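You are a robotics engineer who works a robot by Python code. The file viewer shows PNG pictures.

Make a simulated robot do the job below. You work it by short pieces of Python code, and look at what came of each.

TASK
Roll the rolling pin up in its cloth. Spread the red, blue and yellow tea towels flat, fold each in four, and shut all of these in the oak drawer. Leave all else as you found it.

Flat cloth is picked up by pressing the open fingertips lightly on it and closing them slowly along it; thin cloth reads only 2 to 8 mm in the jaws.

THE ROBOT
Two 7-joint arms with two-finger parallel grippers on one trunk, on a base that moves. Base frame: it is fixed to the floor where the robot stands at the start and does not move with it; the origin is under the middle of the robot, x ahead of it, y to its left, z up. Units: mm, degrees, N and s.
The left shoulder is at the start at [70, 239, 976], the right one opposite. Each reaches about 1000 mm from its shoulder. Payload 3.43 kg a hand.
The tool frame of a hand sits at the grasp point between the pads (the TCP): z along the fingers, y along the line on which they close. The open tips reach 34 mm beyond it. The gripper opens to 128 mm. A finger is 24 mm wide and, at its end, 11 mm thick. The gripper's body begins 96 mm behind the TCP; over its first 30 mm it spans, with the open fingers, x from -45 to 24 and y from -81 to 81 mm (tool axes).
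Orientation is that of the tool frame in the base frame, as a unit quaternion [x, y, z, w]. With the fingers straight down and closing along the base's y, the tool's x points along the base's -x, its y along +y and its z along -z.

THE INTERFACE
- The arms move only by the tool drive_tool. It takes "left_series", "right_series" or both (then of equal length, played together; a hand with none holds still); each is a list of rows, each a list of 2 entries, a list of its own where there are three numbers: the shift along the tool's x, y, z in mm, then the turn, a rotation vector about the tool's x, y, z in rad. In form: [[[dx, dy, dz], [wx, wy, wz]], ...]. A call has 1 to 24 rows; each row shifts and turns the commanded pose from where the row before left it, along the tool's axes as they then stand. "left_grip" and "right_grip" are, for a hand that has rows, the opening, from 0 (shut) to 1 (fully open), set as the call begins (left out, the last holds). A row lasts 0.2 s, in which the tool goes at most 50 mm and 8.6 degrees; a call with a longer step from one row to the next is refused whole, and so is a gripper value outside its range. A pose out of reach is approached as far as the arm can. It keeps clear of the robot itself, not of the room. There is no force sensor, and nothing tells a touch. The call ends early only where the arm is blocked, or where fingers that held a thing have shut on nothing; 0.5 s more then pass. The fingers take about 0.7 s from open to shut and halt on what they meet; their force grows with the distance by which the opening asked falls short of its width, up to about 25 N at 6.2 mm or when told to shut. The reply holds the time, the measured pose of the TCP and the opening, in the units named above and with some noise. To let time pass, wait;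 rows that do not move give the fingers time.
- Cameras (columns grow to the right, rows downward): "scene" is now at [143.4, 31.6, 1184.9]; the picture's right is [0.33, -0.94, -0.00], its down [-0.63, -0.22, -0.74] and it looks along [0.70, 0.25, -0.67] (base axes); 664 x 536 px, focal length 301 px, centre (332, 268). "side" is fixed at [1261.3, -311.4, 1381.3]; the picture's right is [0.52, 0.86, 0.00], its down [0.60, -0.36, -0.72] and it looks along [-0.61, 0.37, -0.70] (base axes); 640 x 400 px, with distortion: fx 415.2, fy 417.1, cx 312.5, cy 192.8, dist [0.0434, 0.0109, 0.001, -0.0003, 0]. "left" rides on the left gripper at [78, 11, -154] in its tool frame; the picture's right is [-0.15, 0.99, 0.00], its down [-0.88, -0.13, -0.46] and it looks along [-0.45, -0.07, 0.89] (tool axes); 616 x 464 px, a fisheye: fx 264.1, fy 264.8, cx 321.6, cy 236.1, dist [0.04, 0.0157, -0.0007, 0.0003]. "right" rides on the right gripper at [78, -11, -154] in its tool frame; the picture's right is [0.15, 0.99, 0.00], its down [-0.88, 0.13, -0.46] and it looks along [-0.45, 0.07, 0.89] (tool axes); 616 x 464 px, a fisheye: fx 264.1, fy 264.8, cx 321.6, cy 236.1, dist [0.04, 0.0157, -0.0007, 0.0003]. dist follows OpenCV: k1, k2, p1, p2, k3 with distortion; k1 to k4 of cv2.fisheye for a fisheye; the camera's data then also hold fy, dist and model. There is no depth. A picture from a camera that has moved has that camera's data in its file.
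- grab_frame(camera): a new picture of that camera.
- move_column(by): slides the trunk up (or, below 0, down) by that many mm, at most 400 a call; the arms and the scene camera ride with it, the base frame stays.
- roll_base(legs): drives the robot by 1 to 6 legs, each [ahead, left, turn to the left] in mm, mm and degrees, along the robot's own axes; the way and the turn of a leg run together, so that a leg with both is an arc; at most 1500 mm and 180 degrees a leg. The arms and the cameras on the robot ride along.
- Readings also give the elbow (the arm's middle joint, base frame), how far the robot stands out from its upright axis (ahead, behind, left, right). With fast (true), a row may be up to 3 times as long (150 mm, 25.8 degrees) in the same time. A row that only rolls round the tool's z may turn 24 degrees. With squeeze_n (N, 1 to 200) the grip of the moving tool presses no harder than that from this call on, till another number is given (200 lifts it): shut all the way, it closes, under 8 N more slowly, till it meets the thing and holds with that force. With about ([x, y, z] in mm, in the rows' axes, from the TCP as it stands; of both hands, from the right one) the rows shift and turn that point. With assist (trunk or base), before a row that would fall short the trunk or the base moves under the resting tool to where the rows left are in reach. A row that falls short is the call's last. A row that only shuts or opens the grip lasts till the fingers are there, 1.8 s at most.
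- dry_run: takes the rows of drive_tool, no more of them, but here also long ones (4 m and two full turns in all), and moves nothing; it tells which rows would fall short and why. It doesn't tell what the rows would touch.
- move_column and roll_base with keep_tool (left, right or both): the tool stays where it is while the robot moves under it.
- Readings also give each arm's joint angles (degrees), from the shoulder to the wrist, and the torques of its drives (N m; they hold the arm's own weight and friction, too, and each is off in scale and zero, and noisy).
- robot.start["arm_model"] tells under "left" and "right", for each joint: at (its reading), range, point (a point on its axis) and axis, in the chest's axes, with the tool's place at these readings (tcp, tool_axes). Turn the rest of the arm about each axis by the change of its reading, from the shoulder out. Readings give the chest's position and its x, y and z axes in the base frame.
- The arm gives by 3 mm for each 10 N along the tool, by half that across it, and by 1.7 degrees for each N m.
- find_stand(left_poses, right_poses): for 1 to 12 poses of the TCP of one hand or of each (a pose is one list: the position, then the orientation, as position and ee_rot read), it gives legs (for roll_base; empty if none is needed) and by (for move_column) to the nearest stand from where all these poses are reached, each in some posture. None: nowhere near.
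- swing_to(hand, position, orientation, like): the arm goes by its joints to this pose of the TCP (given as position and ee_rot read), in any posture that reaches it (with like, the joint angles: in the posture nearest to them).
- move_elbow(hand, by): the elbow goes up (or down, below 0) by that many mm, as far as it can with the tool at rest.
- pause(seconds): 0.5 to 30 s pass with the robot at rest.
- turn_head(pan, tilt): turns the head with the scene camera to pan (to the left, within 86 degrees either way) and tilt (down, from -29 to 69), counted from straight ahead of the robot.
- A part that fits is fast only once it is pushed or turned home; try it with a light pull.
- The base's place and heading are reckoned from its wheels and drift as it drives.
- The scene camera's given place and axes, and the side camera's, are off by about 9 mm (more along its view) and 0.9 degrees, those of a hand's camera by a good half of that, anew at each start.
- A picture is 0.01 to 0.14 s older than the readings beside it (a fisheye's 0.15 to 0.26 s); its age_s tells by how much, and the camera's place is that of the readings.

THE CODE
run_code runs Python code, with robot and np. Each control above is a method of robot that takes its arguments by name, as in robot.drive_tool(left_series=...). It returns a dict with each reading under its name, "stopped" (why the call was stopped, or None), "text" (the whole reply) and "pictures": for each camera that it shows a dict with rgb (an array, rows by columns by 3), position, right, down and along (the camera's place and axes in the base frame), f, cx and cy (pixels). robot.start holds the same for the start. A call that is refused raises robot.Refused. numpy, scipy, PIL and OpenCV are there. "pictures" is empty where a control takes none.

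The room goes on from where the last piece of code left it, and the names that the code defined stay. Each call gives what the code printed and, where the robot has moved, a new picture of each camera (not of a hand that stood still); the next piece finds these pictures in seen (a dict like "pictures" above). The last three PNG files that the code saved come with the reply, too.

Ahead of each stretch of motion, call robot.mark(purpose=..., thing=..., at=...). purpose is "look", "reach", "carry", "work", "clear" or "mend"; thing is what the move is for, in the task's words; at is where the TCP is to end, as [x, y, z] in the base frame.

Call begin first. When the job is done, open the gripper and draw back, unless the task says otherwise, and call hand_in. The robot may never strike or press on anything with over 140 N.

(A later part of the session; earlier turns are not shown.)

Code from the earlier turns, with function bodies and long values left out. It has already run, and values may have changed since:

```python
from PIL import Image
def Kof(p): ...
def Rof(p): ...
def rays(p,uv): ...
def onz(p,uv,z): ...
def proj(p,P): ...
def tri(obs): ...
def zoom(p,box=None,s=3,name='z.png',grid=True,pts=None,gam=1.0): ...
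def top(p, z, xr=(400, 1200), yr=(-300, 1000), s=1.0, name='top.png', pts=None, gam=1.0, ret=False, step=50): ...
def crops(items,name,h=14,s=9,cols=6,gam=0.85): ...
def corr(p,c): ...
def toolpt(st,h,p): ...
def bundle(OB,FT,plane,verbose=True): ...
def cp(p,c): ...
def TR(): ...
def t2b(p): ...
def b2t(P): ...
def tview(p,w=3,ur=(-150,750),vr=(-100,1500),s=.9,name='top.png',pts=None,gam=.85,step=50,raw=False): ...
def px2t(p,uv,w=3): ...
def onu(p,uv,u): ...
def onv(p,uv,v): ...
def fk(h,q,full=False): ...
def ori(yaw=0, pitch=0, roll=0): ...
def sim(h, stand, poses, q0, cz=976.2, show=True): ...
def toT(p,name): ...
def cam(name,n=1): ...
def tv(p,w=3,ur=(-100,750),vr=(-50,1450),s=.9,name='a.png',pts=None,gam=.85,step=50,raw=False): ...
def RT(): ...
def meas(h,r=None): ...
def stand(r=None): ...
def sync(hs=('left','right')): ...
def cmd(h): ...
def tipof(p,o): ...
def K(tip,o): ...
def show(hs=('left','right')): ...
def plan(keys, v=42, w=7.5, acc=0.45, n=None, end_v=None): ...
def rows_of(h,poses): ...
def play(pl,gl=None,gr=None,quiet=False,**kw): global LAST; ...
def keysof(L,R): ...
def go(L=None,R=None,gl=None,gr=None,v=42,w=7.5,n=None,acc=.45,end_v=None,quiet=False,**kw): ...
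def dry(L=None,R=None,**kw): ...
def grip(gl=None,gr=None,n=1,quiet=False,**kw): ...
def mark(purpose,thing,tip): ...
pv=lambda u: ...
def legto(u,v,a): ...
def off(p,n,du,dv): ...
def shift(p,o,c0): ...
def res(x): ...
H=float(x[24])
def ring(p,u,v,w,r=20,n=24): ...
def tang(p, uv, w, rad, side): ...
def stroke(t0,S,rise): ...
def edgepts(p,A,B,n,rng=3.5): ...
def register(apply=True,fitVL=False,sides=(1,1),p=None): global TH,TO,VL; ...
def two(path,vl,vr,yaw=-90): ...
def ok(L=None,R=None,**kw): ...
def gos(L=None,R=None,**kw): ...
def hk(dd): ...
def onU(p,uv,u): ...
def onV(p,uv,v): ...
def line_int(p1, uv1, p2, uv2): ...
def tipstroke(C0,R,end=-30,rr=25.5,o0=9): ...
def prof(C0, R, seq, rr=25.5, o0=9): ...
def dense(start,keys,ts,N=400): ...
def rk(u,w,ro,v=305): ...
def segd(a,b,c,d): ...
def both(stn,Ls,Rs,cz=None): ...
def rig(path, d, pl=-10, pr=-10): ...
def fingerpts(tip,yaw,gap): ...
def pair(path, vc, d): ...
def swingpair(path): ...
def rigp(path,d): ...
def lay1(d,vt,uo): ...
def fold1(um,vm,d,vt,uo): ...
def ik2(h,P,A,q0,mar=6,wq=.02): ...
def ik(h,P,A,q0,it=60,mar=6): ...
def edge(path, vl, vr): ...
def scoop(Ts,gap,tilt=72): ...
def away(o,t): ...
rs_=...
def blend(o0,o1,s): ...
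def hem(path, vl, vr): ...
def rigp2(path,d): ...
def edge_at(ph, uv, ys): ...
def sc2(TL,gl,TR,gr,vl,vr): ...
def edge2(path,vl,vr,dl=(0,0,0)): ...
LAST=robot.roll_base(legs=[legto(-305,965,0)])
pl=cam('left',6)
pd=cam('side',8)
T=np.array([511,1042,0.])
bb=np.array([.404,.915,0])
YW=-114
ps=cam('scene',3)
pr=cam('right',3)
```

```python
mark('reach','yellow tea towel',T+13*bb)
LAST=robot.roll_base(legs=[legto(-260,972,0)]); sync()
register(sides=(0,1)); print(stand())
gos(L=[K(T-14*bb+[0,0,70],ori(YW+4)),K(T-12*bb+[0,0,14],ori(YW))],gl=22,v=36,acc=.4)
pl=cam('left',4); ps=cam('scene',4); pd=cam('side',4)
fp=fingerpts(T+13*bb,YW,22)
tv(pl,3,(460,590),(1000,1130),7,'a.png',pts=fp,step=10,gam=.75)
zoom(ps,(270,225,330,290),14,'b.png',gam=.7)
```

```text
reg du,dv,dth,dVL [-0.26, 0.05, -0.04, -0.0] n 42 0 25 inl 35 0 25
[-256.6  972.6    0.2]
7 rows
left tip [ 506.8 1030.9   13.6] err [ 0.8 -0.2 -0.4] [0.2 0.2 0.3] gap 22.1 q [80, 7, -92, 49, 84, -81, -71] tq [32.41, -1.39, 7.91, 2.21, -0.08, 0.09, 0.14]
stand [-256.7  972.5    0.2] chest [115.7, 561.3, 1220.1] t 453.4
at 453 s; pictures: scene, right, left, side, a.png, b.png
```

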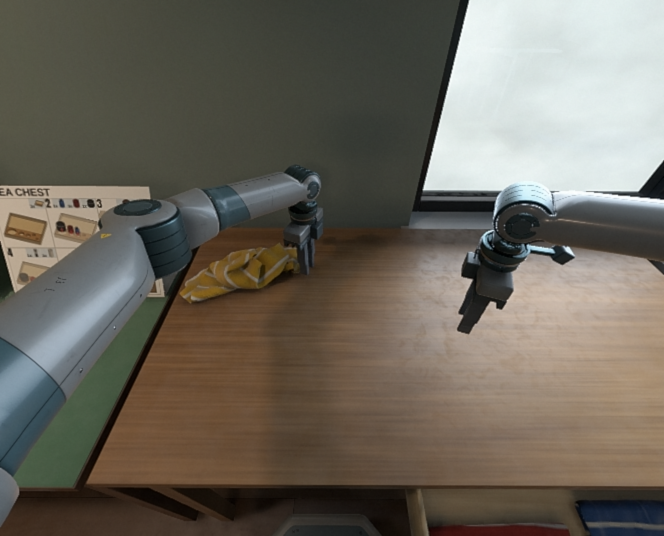

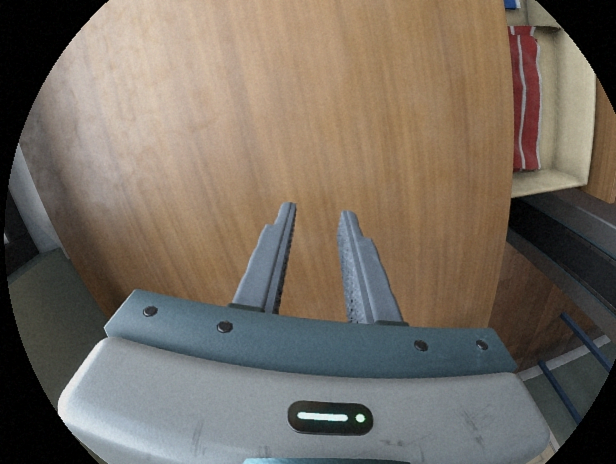

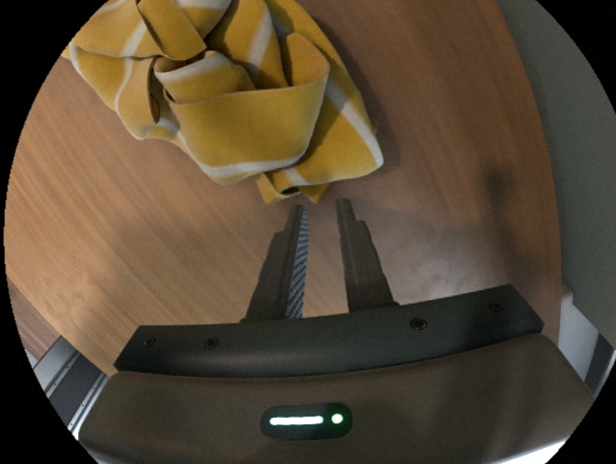

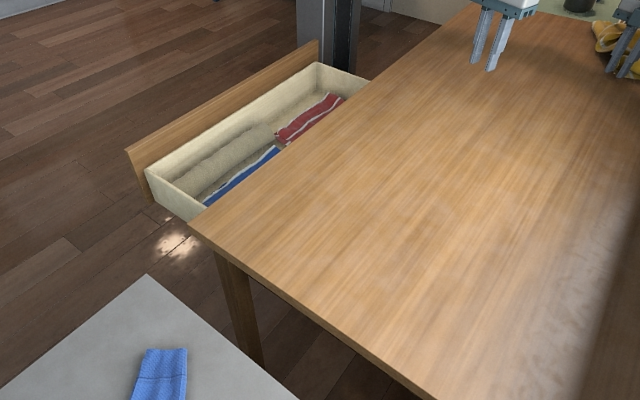

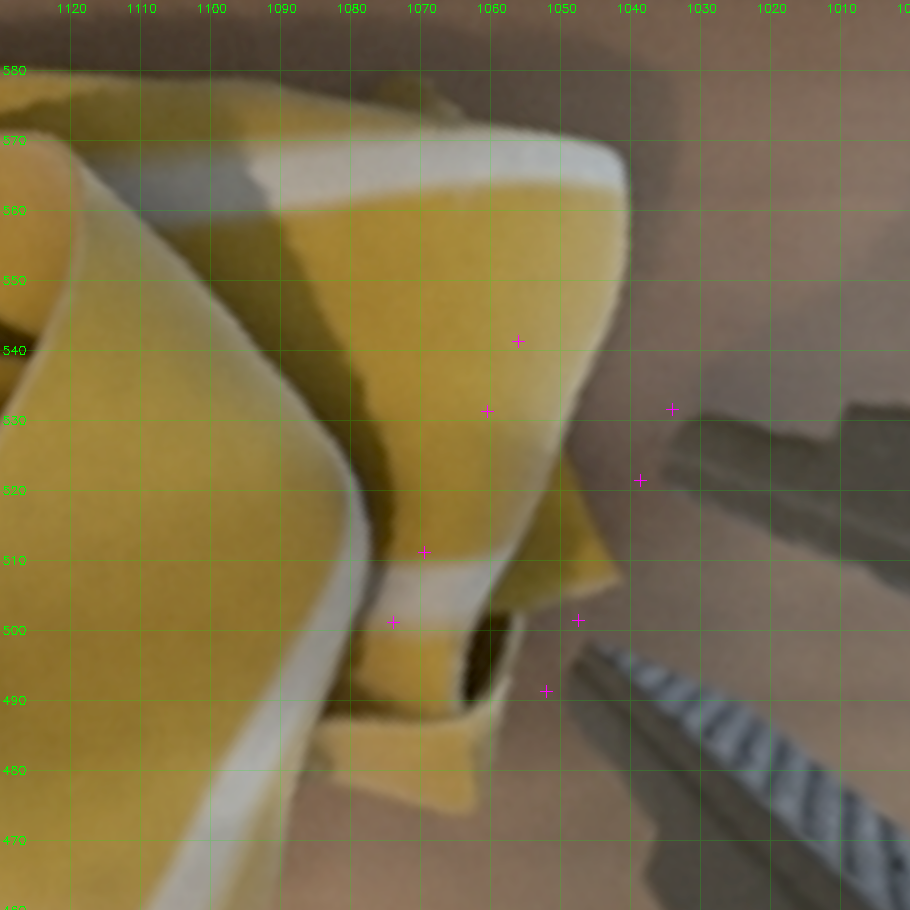

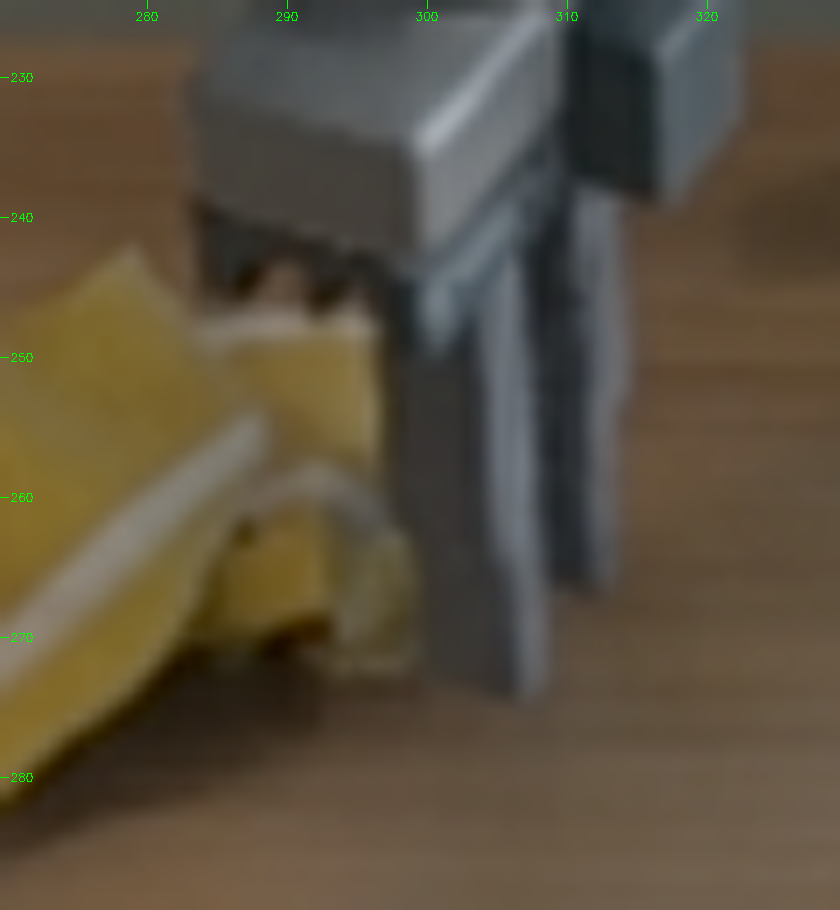

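```python
T=np.array([509,1041.5,0.])
gos(L=[K(T+16*bb+[0,0,11],ori(YW)),K(T+15*bb+[0,0,0],ori(YW))],v=14)
pl0=cam('left',2)
grip(gl=0,squeeze_n=24)
pl=cam('left',3); ps=cam('scene',4)
a=rs_(pl0,(250,130,400,250),4); b=rs_(pl,(250,130,400,250),4)
Image.fromarray(np.hstack([a,b])).save('a.png')
zoom(ps,(270,225,330,290),12,'b.png',gam=.7)
```

```text
5 rows
left tip [ 515.8 1055.7    3.2] err [0.7 0.3 3.2] [ 0.3 -0.   0.3] gap 22.1 q [79, 8, -91, 46, 84, -80, -75] tq [27.21, -1.64, 5.88, 1.26, -0.17, 0.37, 0.03]
stand [-256.7  972.5    0.2] chest [114.3, 561.0, 1220.3] t 454.9
1 rows
left tip [ 515.7 1055.2    3.3] err [0.6 0.  3.3] [-0.1 -0.1 -0. ] gap 5.0 q [79, 8, -91, 47, 84, -80, -75] tq [27.15, -1.04, 4.93, 1.5, 0.0, -0.07, 0.13]
stand [-256.7  972.5    0.2] chest [114.5, 560.9, 1220.1] t 460.0
at 460 s; pictures: scene, left, side, a.png, b.png
```

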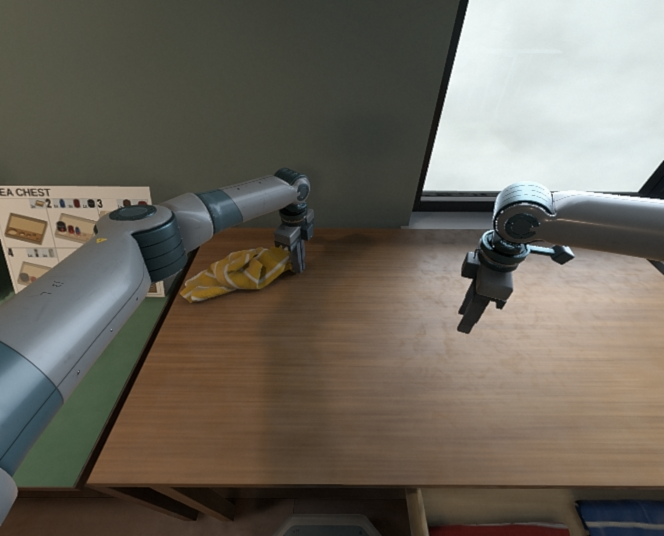

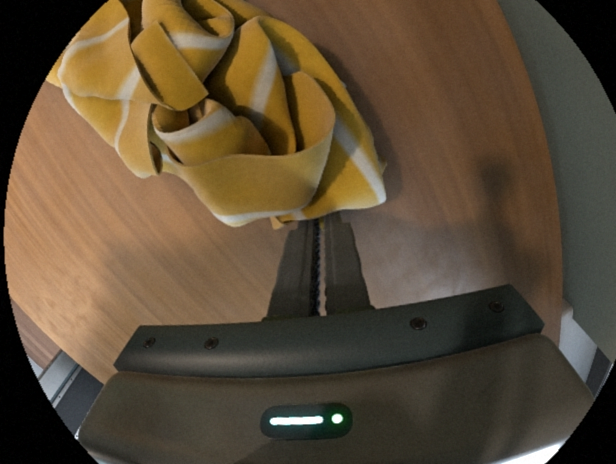

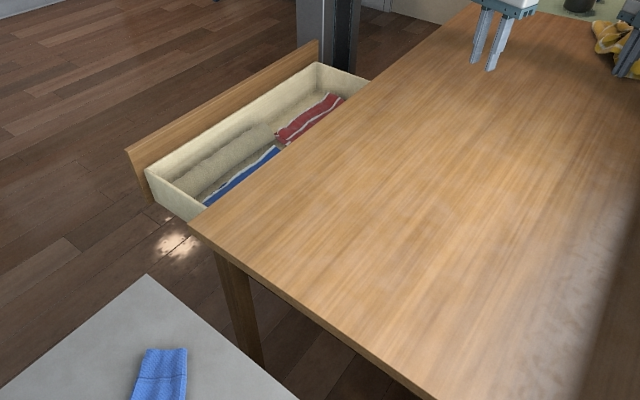

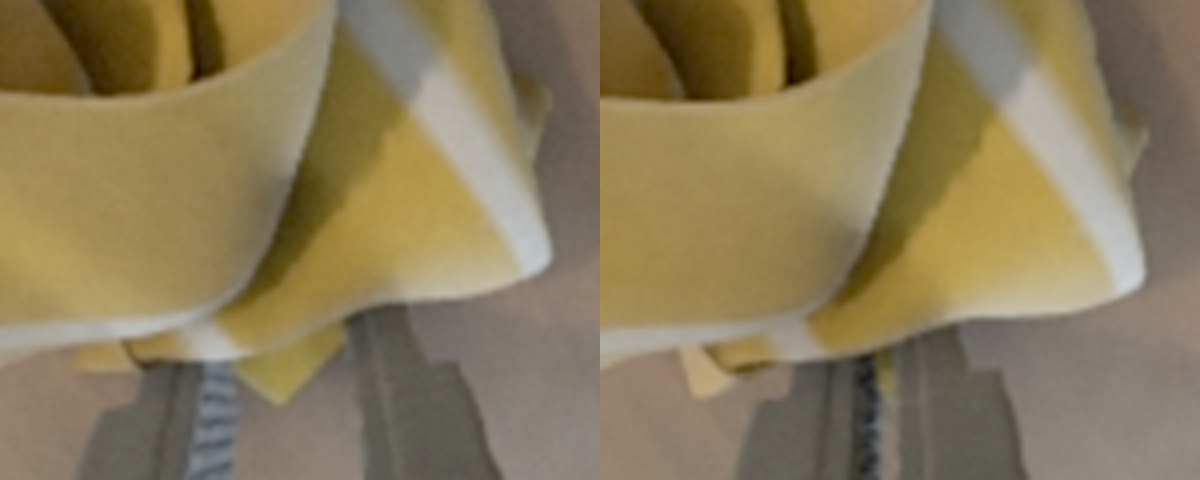

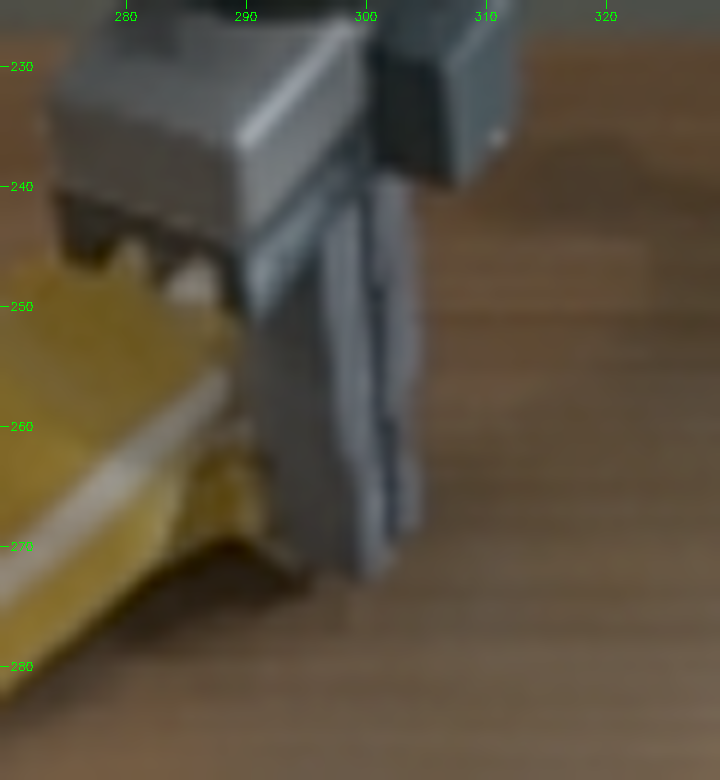

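```python
mark('work','yellow tea towel',T-65*bb)
gos(L=[K(T-65*bb+[0,0,1.5],ori(YW))],v=22,gl=0)
pl=cam('left',3); ps=cam('scene',4); pd=cam('side',4)
zoom(pl,(220,90,420,260),6,'a.png',gam=.8)
zoom(ps,(270,225,350,300),12,'b.png',gam=.7)
```

```text
5 rows
left tip [484.3 983.2   3.4] err [1.4 1.1 1.9] [ 0.2 -0.3 -0. ] gap 0.0 q [79, 4, -92, 52, 82, -80, -65] tq [28.05, -2.65, 7.09, 2.78, 0.37, 0.1, 0.15]
stand [-256.7  972.5    0.2] chest [115.1, 561.2, 1221.1] t 461.5
at 462 s; pictures: scene, left, side, a.png, b.png
```

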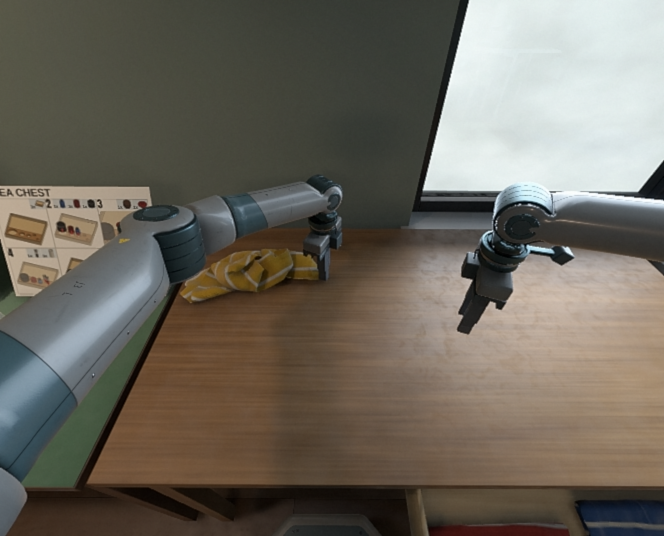

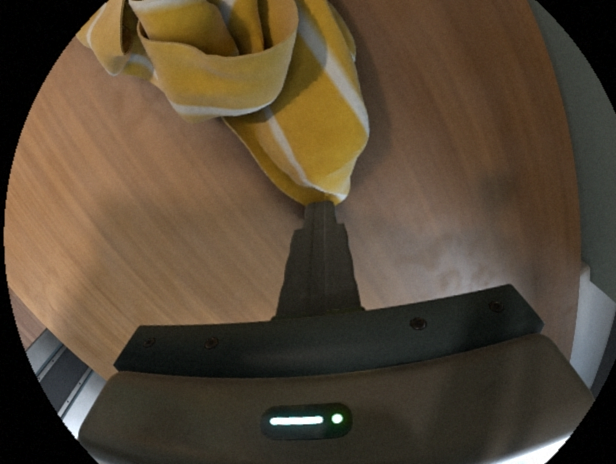

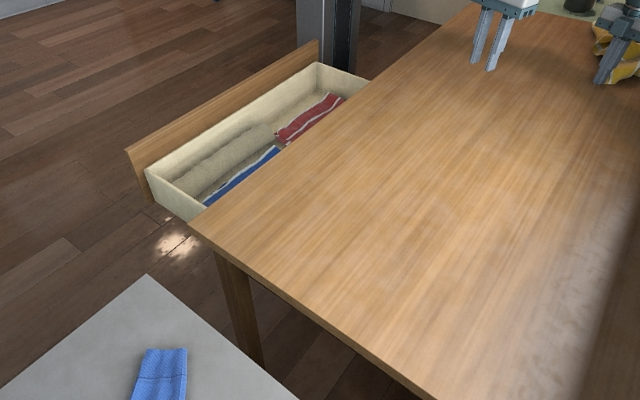

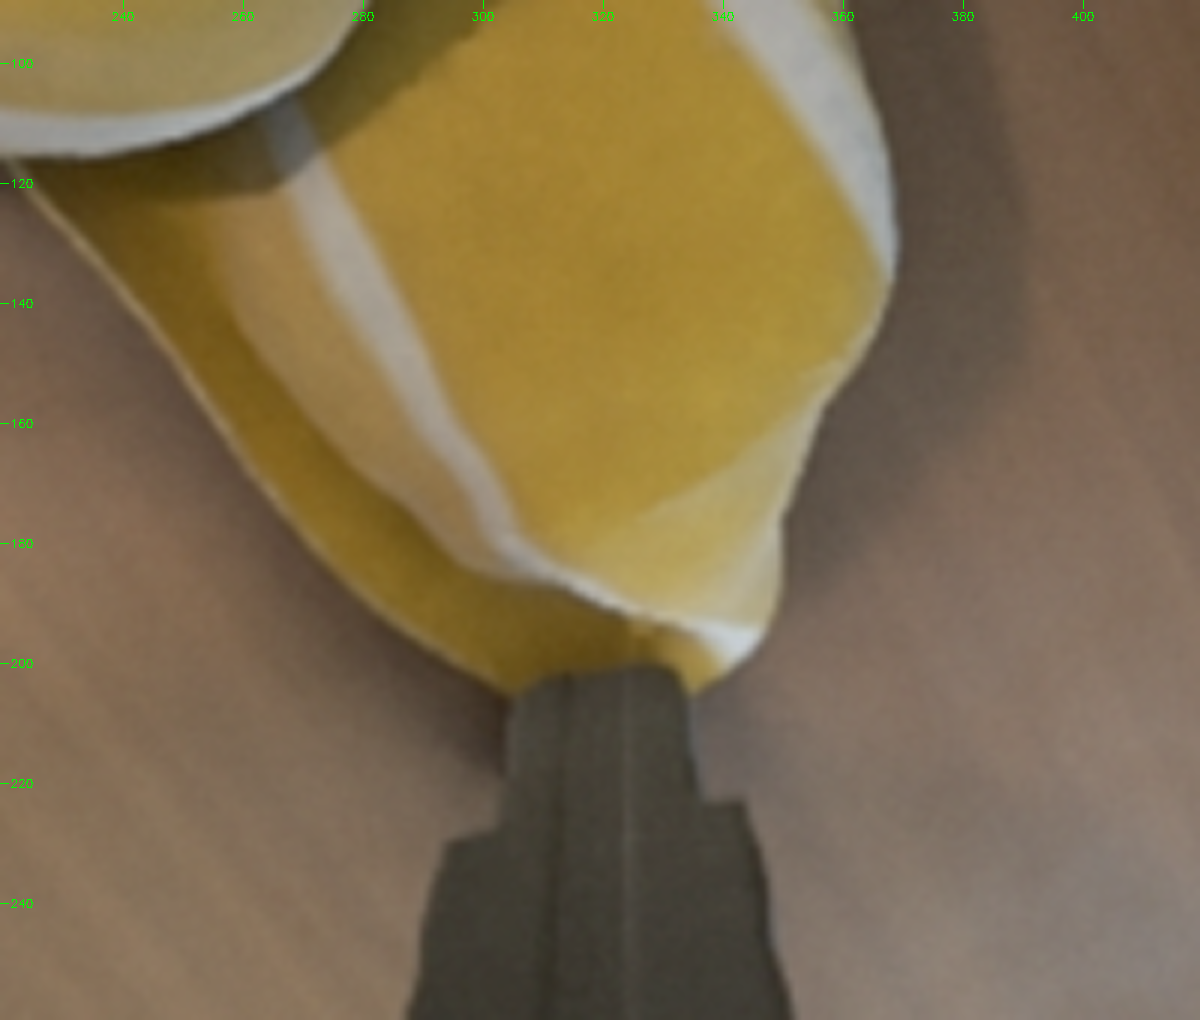

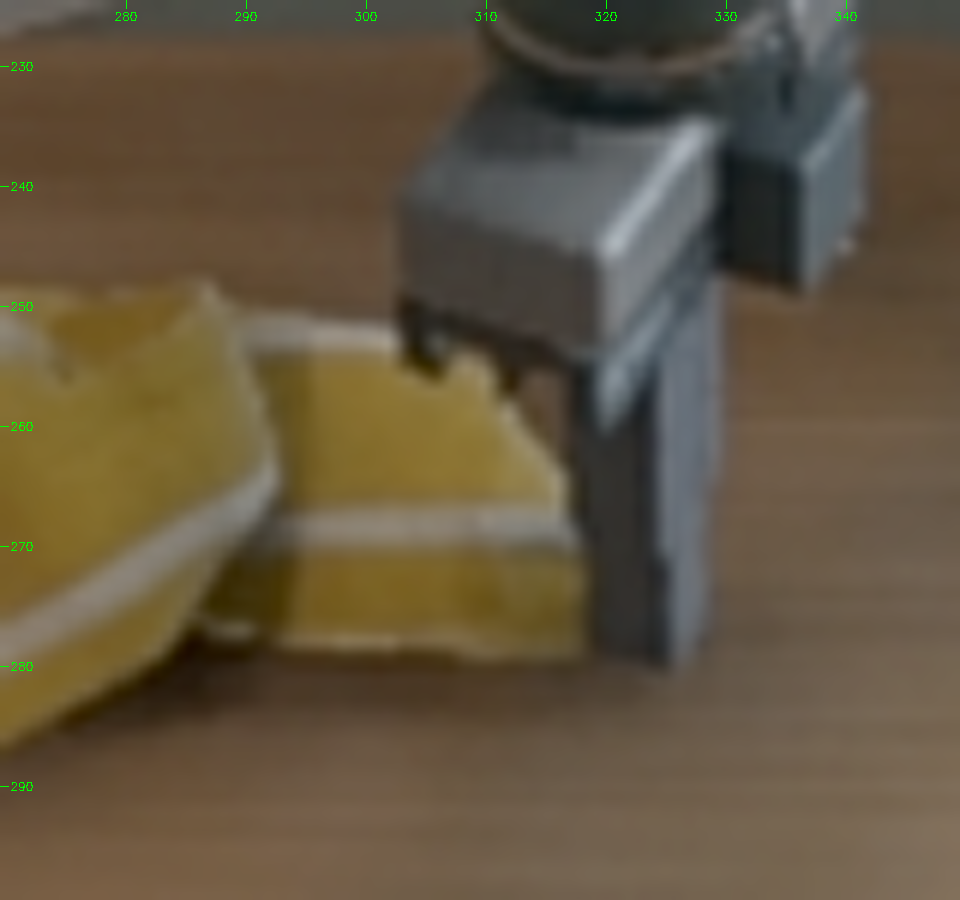

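```python
P0=T-65*bb
mark('reach','yellow tea towel',P0+20*bb)
gos(L=[K(P0+[0,0,12],ori(YW))],v=14,quiet=True)
print(LAST['left_finger_gap'])
gos(L=[K(P0-6*bb+[0,0,40],ori(YW))],v=20,gl=39,squeeze_n=200)
pl=cam('left',4); ps=cam('scene',4); pd=cam('side',4); YL2=pl; YS3=ps; YD3=pd
tv(pl,3,(420,590),(940,1110),6,'a.png',step=10,gam=.75)
zoom(ps,(270,225,350,300),12,'b.png',gam=.7)
zoom(pd,(575,35,640,100),12,'c.png',gam=.7)
```

```text
0.0
3 rows
left tip [480.7 977.   38.8] err [ 0.3  0.4 -1.2] [ 0.1 -0.1 -0. ] gap 38.9 q [81, 5, -91, 55, 83, -83, -63] tq [32.35, -1.85, 8.64, 2.09, 0.07, -0.11, 0.06]
stand [-256.7  972.5    0.2] chest [115.5, 561.2, 1221.1] t 463.5
at 464 s; pictures: scene, left, side, a.png, b.png, c.png
```

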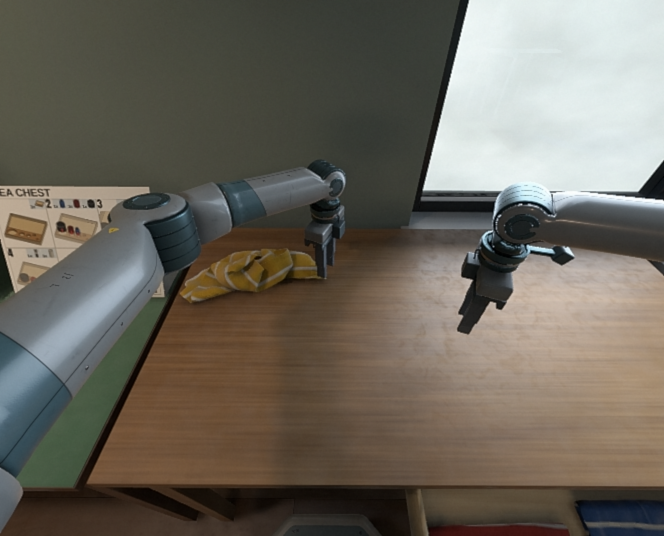

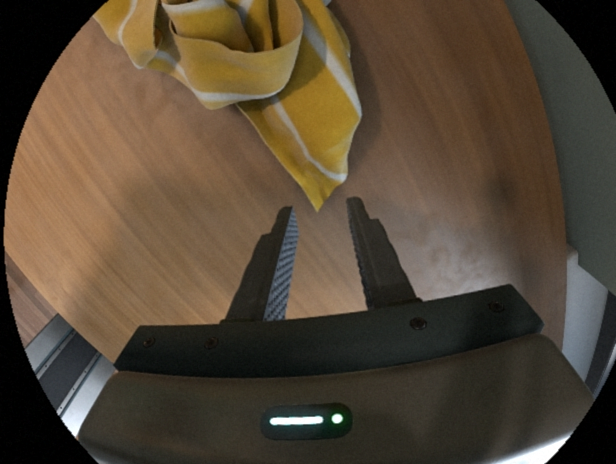

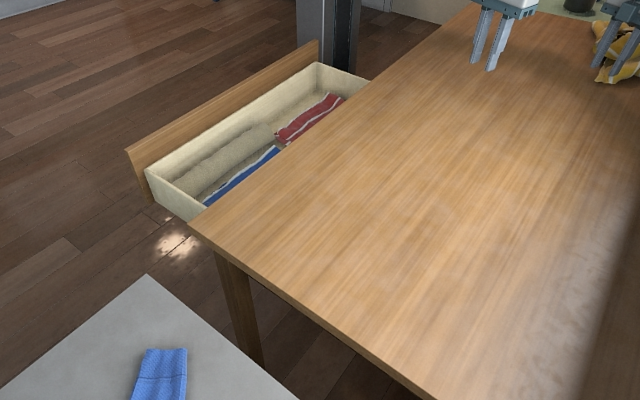

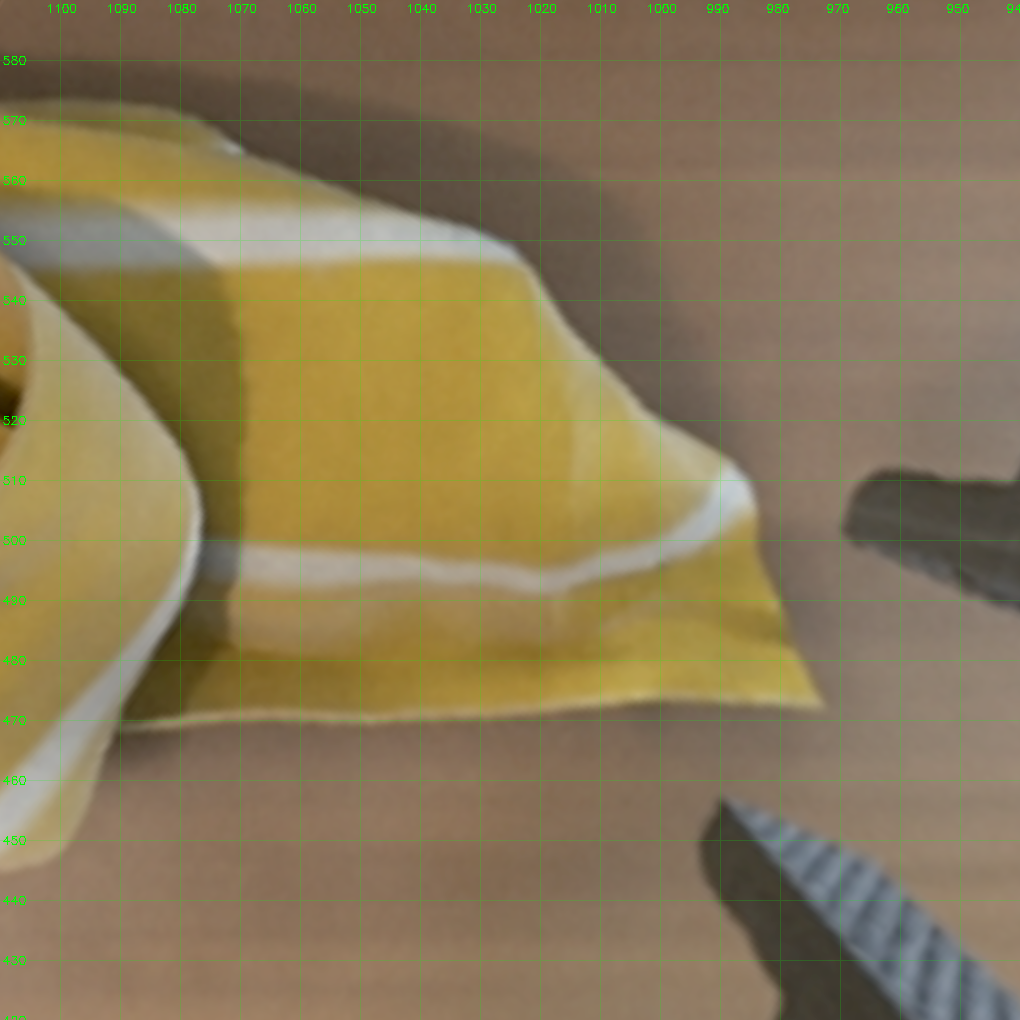

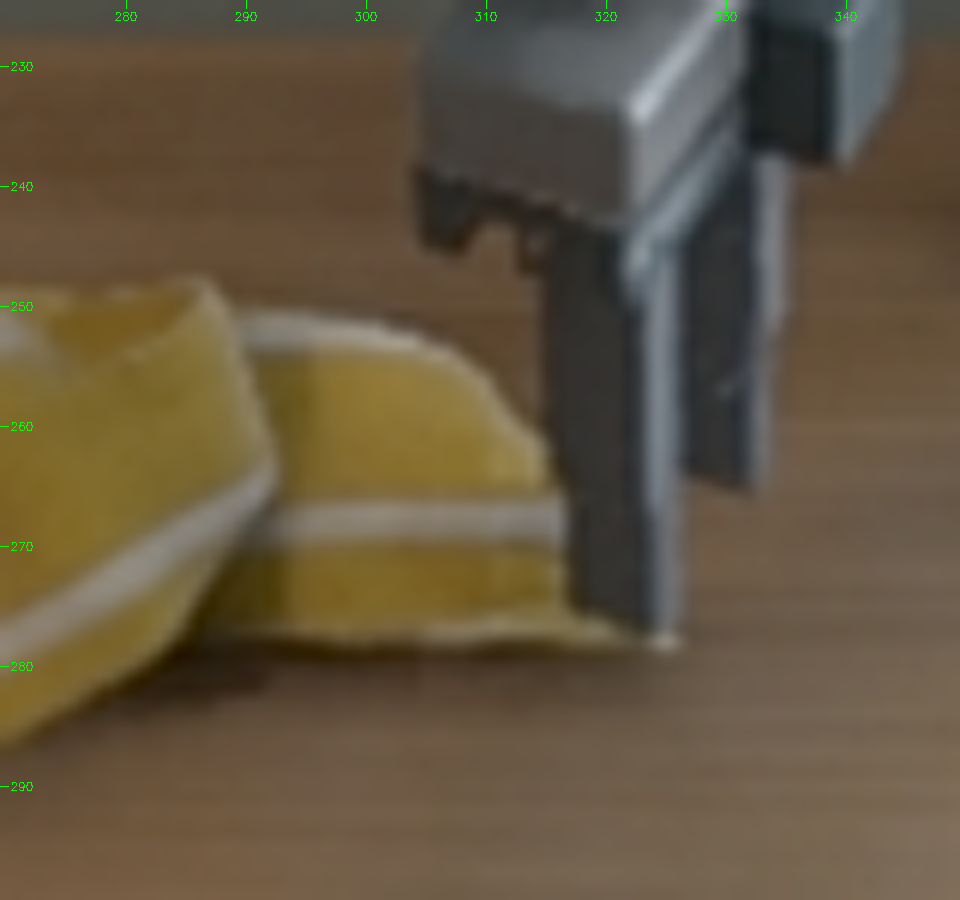

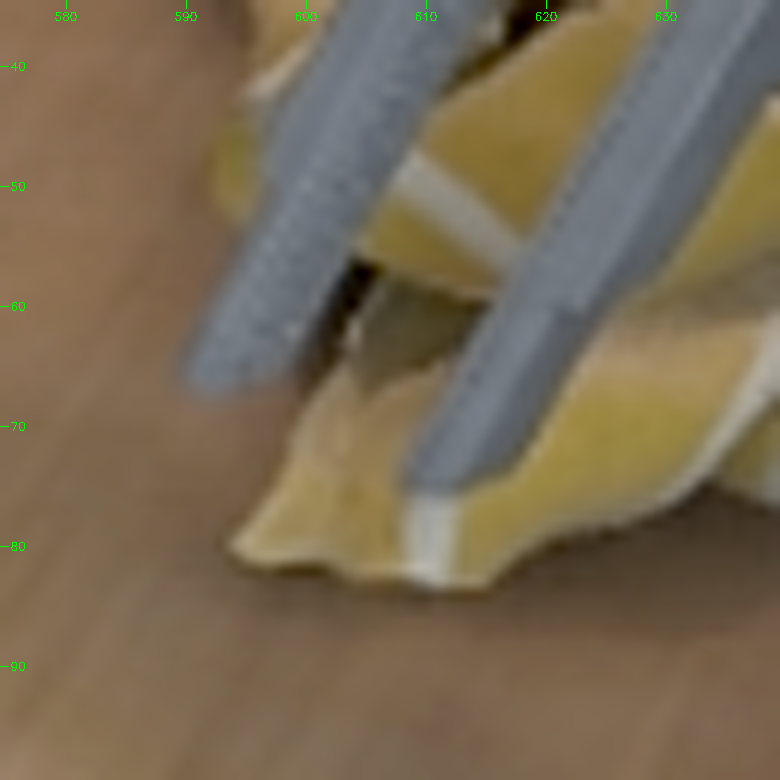

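```python
zoom(pl,(230,90,390,230),7,'a.png',gam=.8)
for nm,a,b,c in (('tip',(317.5,211.5),(326.5,278.2),(593.7,80)),('stripe',(342,181),None,(610.5,83.3))):
    obs=[(pl,a)]+([(ps,b)] if b else [])+[(pd,c)]
    X,e=tri(obs); print(nm,X.round(1),e.round(1))
    if b: print(tri(obs[:2]))
# long edge and stripe: intersect left rays with the scene's picture line
def meet(a,yfun):
    ws=np.arange(0,70,.5); P=np.array([onz(pl,[a],w)[0] for w in ws]); uv=proj(ps,P); i=np.argmin(abs(uv[:,1]-yfun(uv[:,0]))); return P[i].round(1),uv[i].round(1)
for a in ((305,193),(290,173),(270,148),(250,120)): print('edge',meet(a,lambda x:277.2+0*x))
for a in ((322,170),(308,157),(295,135),(280,112)): print('stripe',meet(a,lambda x:268+0*x))
```

```text
tip [474.4 974.5   9.9] [0.4 0.5 0.3]
(array([474.6, 974.6,  10. ]), array([0.4, 0.4]))
stripe [508.8 986.1   7.4] [2.5 2.5]
edge (array([475.4, 995.5,  13. ]), array([318.9, 277.3]))
edge (array([ 474.8, 1016.4,   13.5]), array([311.4, 277.3]))
edge (array([ 473.6, 1042.3,   15. ]), array([302.1, 277.2]))
edge (array([ 473.5, 1069.6,   15. ]), array([292.3, 277.2]))
stripe (array([ 499.4, 1006.7,   26. ]), array([315.1, 267.9]))
stripe (array([ 496.3, 1021. ,   28.5]), array([309.9, 268. ]))
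stripe (array([ 497.3, 1039.8,   27.5]), array([303.3, 268. ]))
stripe (array([ 497.7, 1059.9,   27. ]), array([296.2, 268. ]))
at 464 s; pictures: a.png
```

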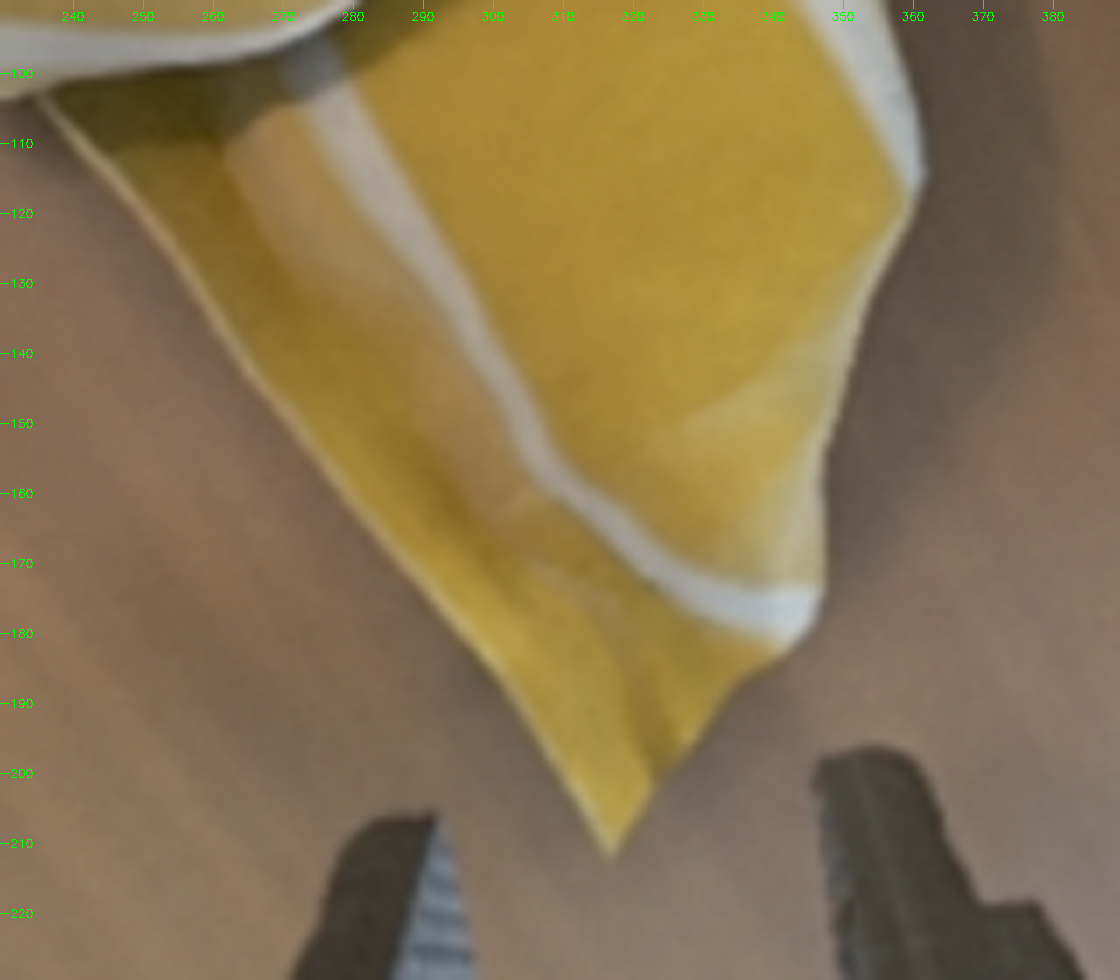

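```python
YW=-122; P1=np.array([489.5,999.5,0])
mark('reach','yellow tea towel',P1)
gos(L=[K(P1+[0,0,33],ori(YW)),K(P1+[0,0,0],ori(YW))],v=16,gl=31)
pl0=cam('left',2)
zoom(pl0,(240,120,400,250),7,'a.png',gam=.8)
```

```text
6 rows
left tip [490.3 999.9   3.3] err [0.8 0.3 3.3] [0.2 0.1 0.1] gap 31.1 q [78, 5, -91, 51, 82, -81, -76] tq [27.36, -2.78, 6.3, 1.78, -0.06, 0.21, 0.04]
stand [-256.7  972.5    0.2] chest [114.4, 560.9, 1221.3] t 465.1
at 465 s; pictures: scene, left, side, a.png
```

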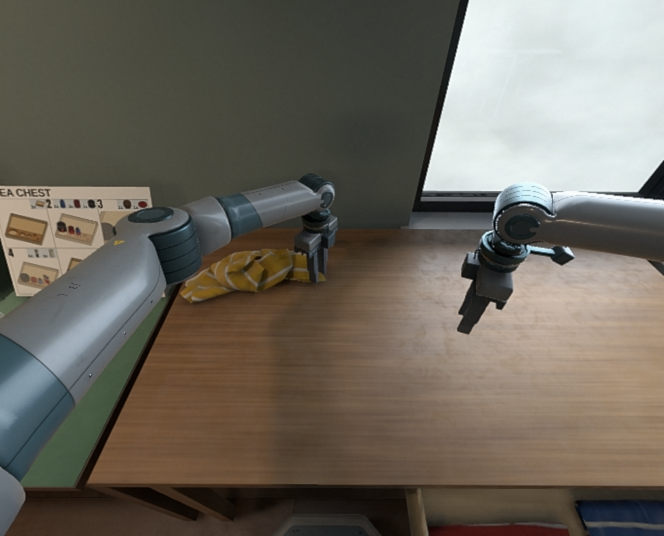

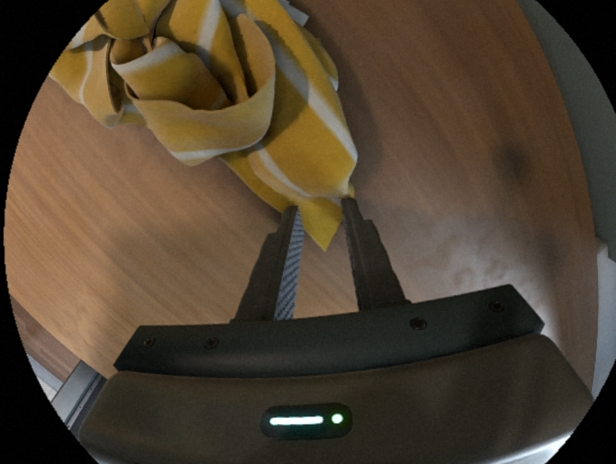

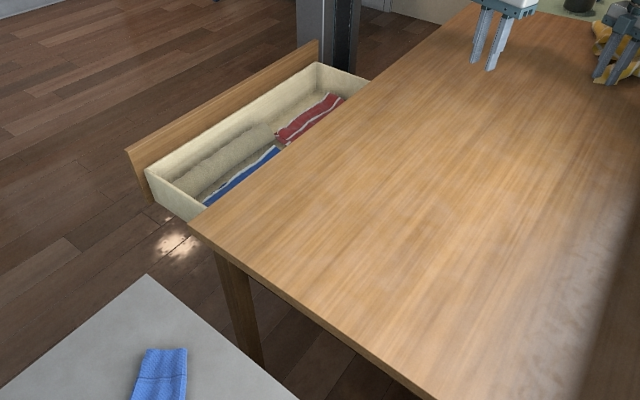

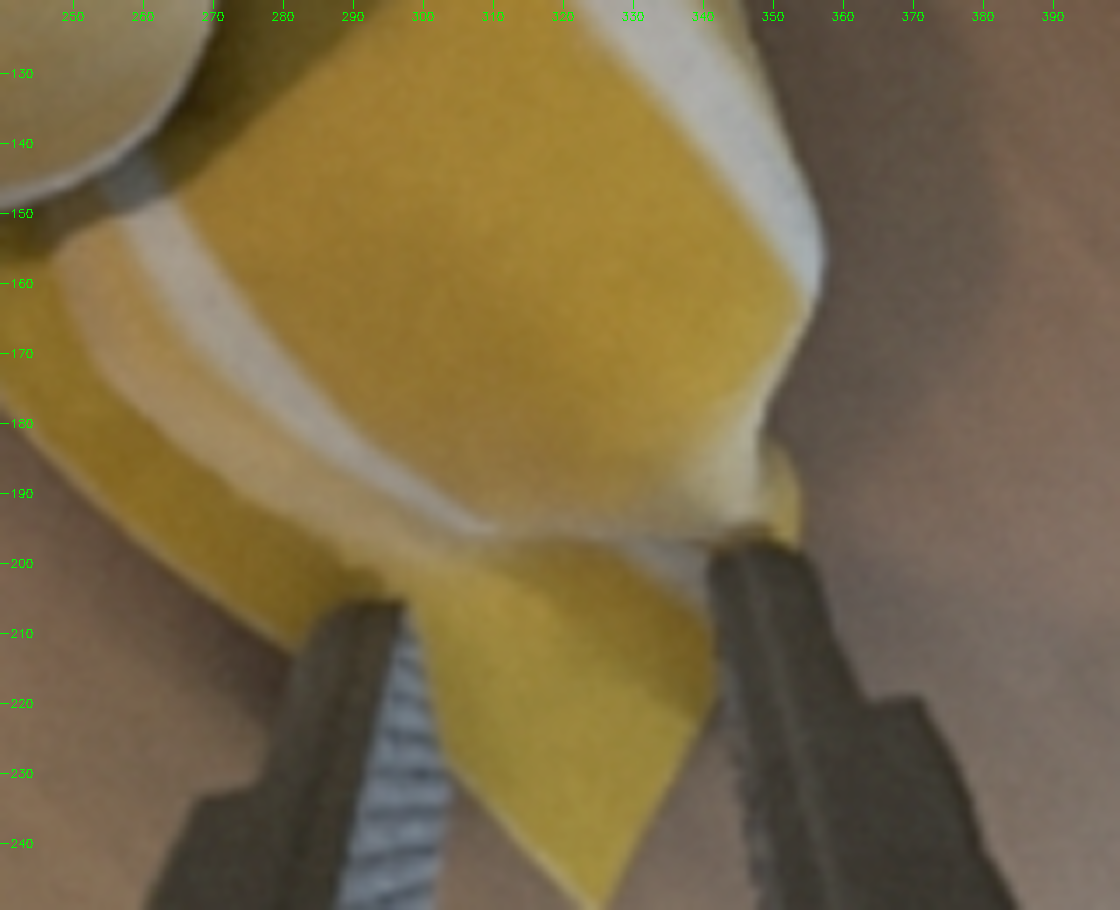

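```python
grip(gl=0,squeeze_n=24)
pl0=cam('left',2)
zoom(pl0,(240,120,400,250),7,'a.png',gam=.8)
```

```text
1 rows
left tip [490.5 999.5   3.3] err [ 1.  -0.1  3.3] [ 0.3 -0.   0. ] gap 2.5 q [79, 5, -93, 51, 84, -80, -76] tq [26.79, -1.59, 5.79, 1.3, -0.17, 0.33, 0.12]
stand [-256.7  972.5    0.2] chest [114.3, 560.8, 1219.5] t 470.3
at 470 s; pictures: scene, left, side, a.png
```

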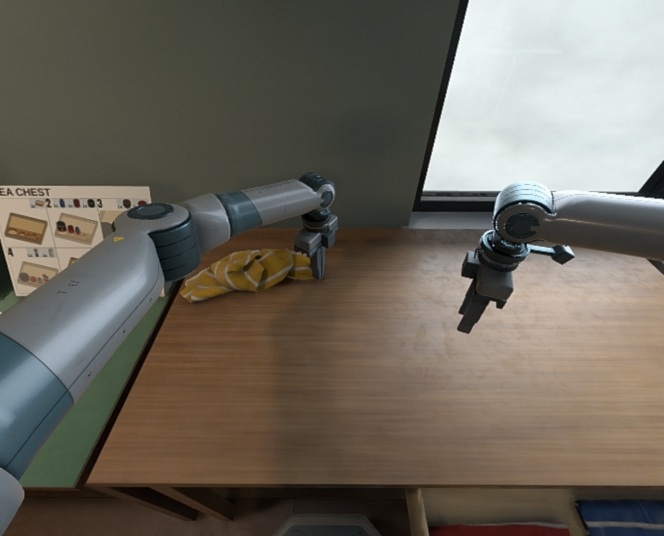

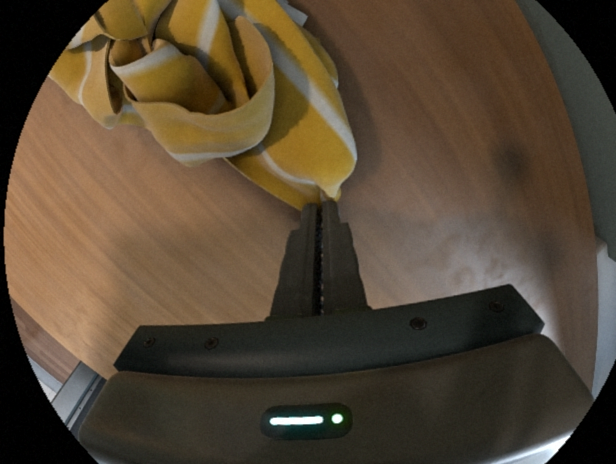

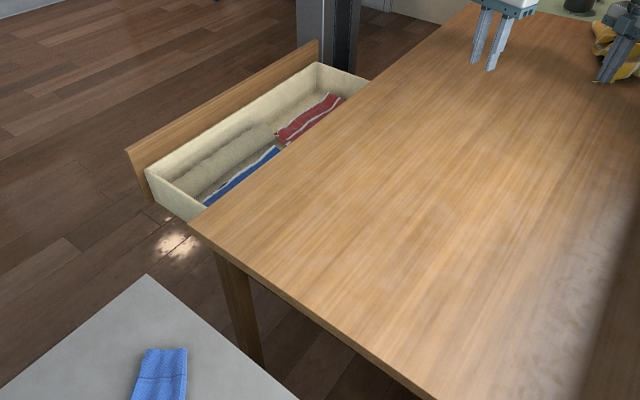

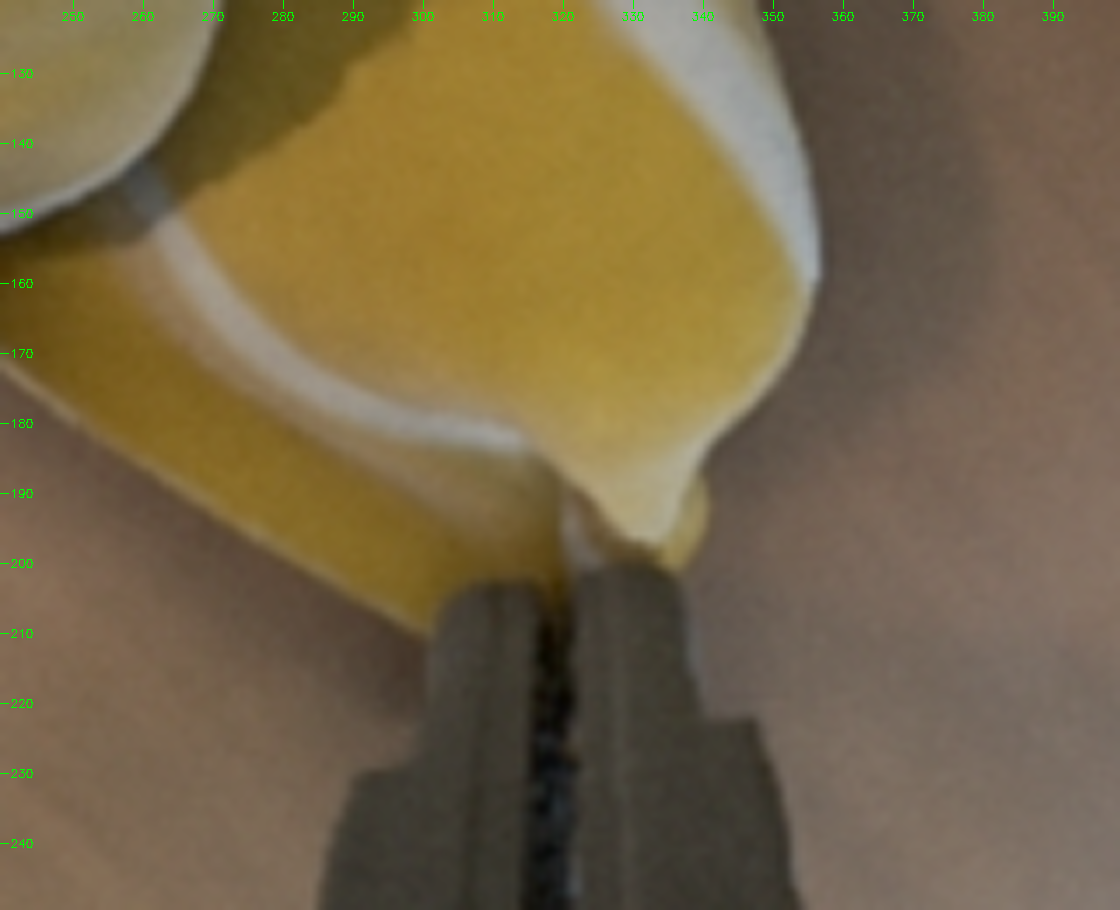

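```python
mark('work','yellow tea towel',(480,960,395))
gos(L=[K(P1+[0,0,40],ori(YW)),K((487,990,160),away(ori(YW-3),5)),K((485,975,395),away(ori(YW-12),22))],v=36,acc=.25,gl=0)
ps=cam('scene',3)
zoom(ps,(180,60,420,320),4,'a.png',gam=.8)
```

```text
14 rows
left tip [485.5 974.9 394.5] err [ 0.6 -0.3 -0.5] [0.4 0.2 0.1] gap 2.5 q [108, 11, -84, 74, 85, -94, -71] tq [30.53, 0.3, 9.91, -0.2, -0.34, 0.14, 0.07]
stand [-256.7  972.5    0.2] chest [115.4, 561.3, 1220.6] t 473.8
at 474 s; pictures: scene, left, side, a.png
```

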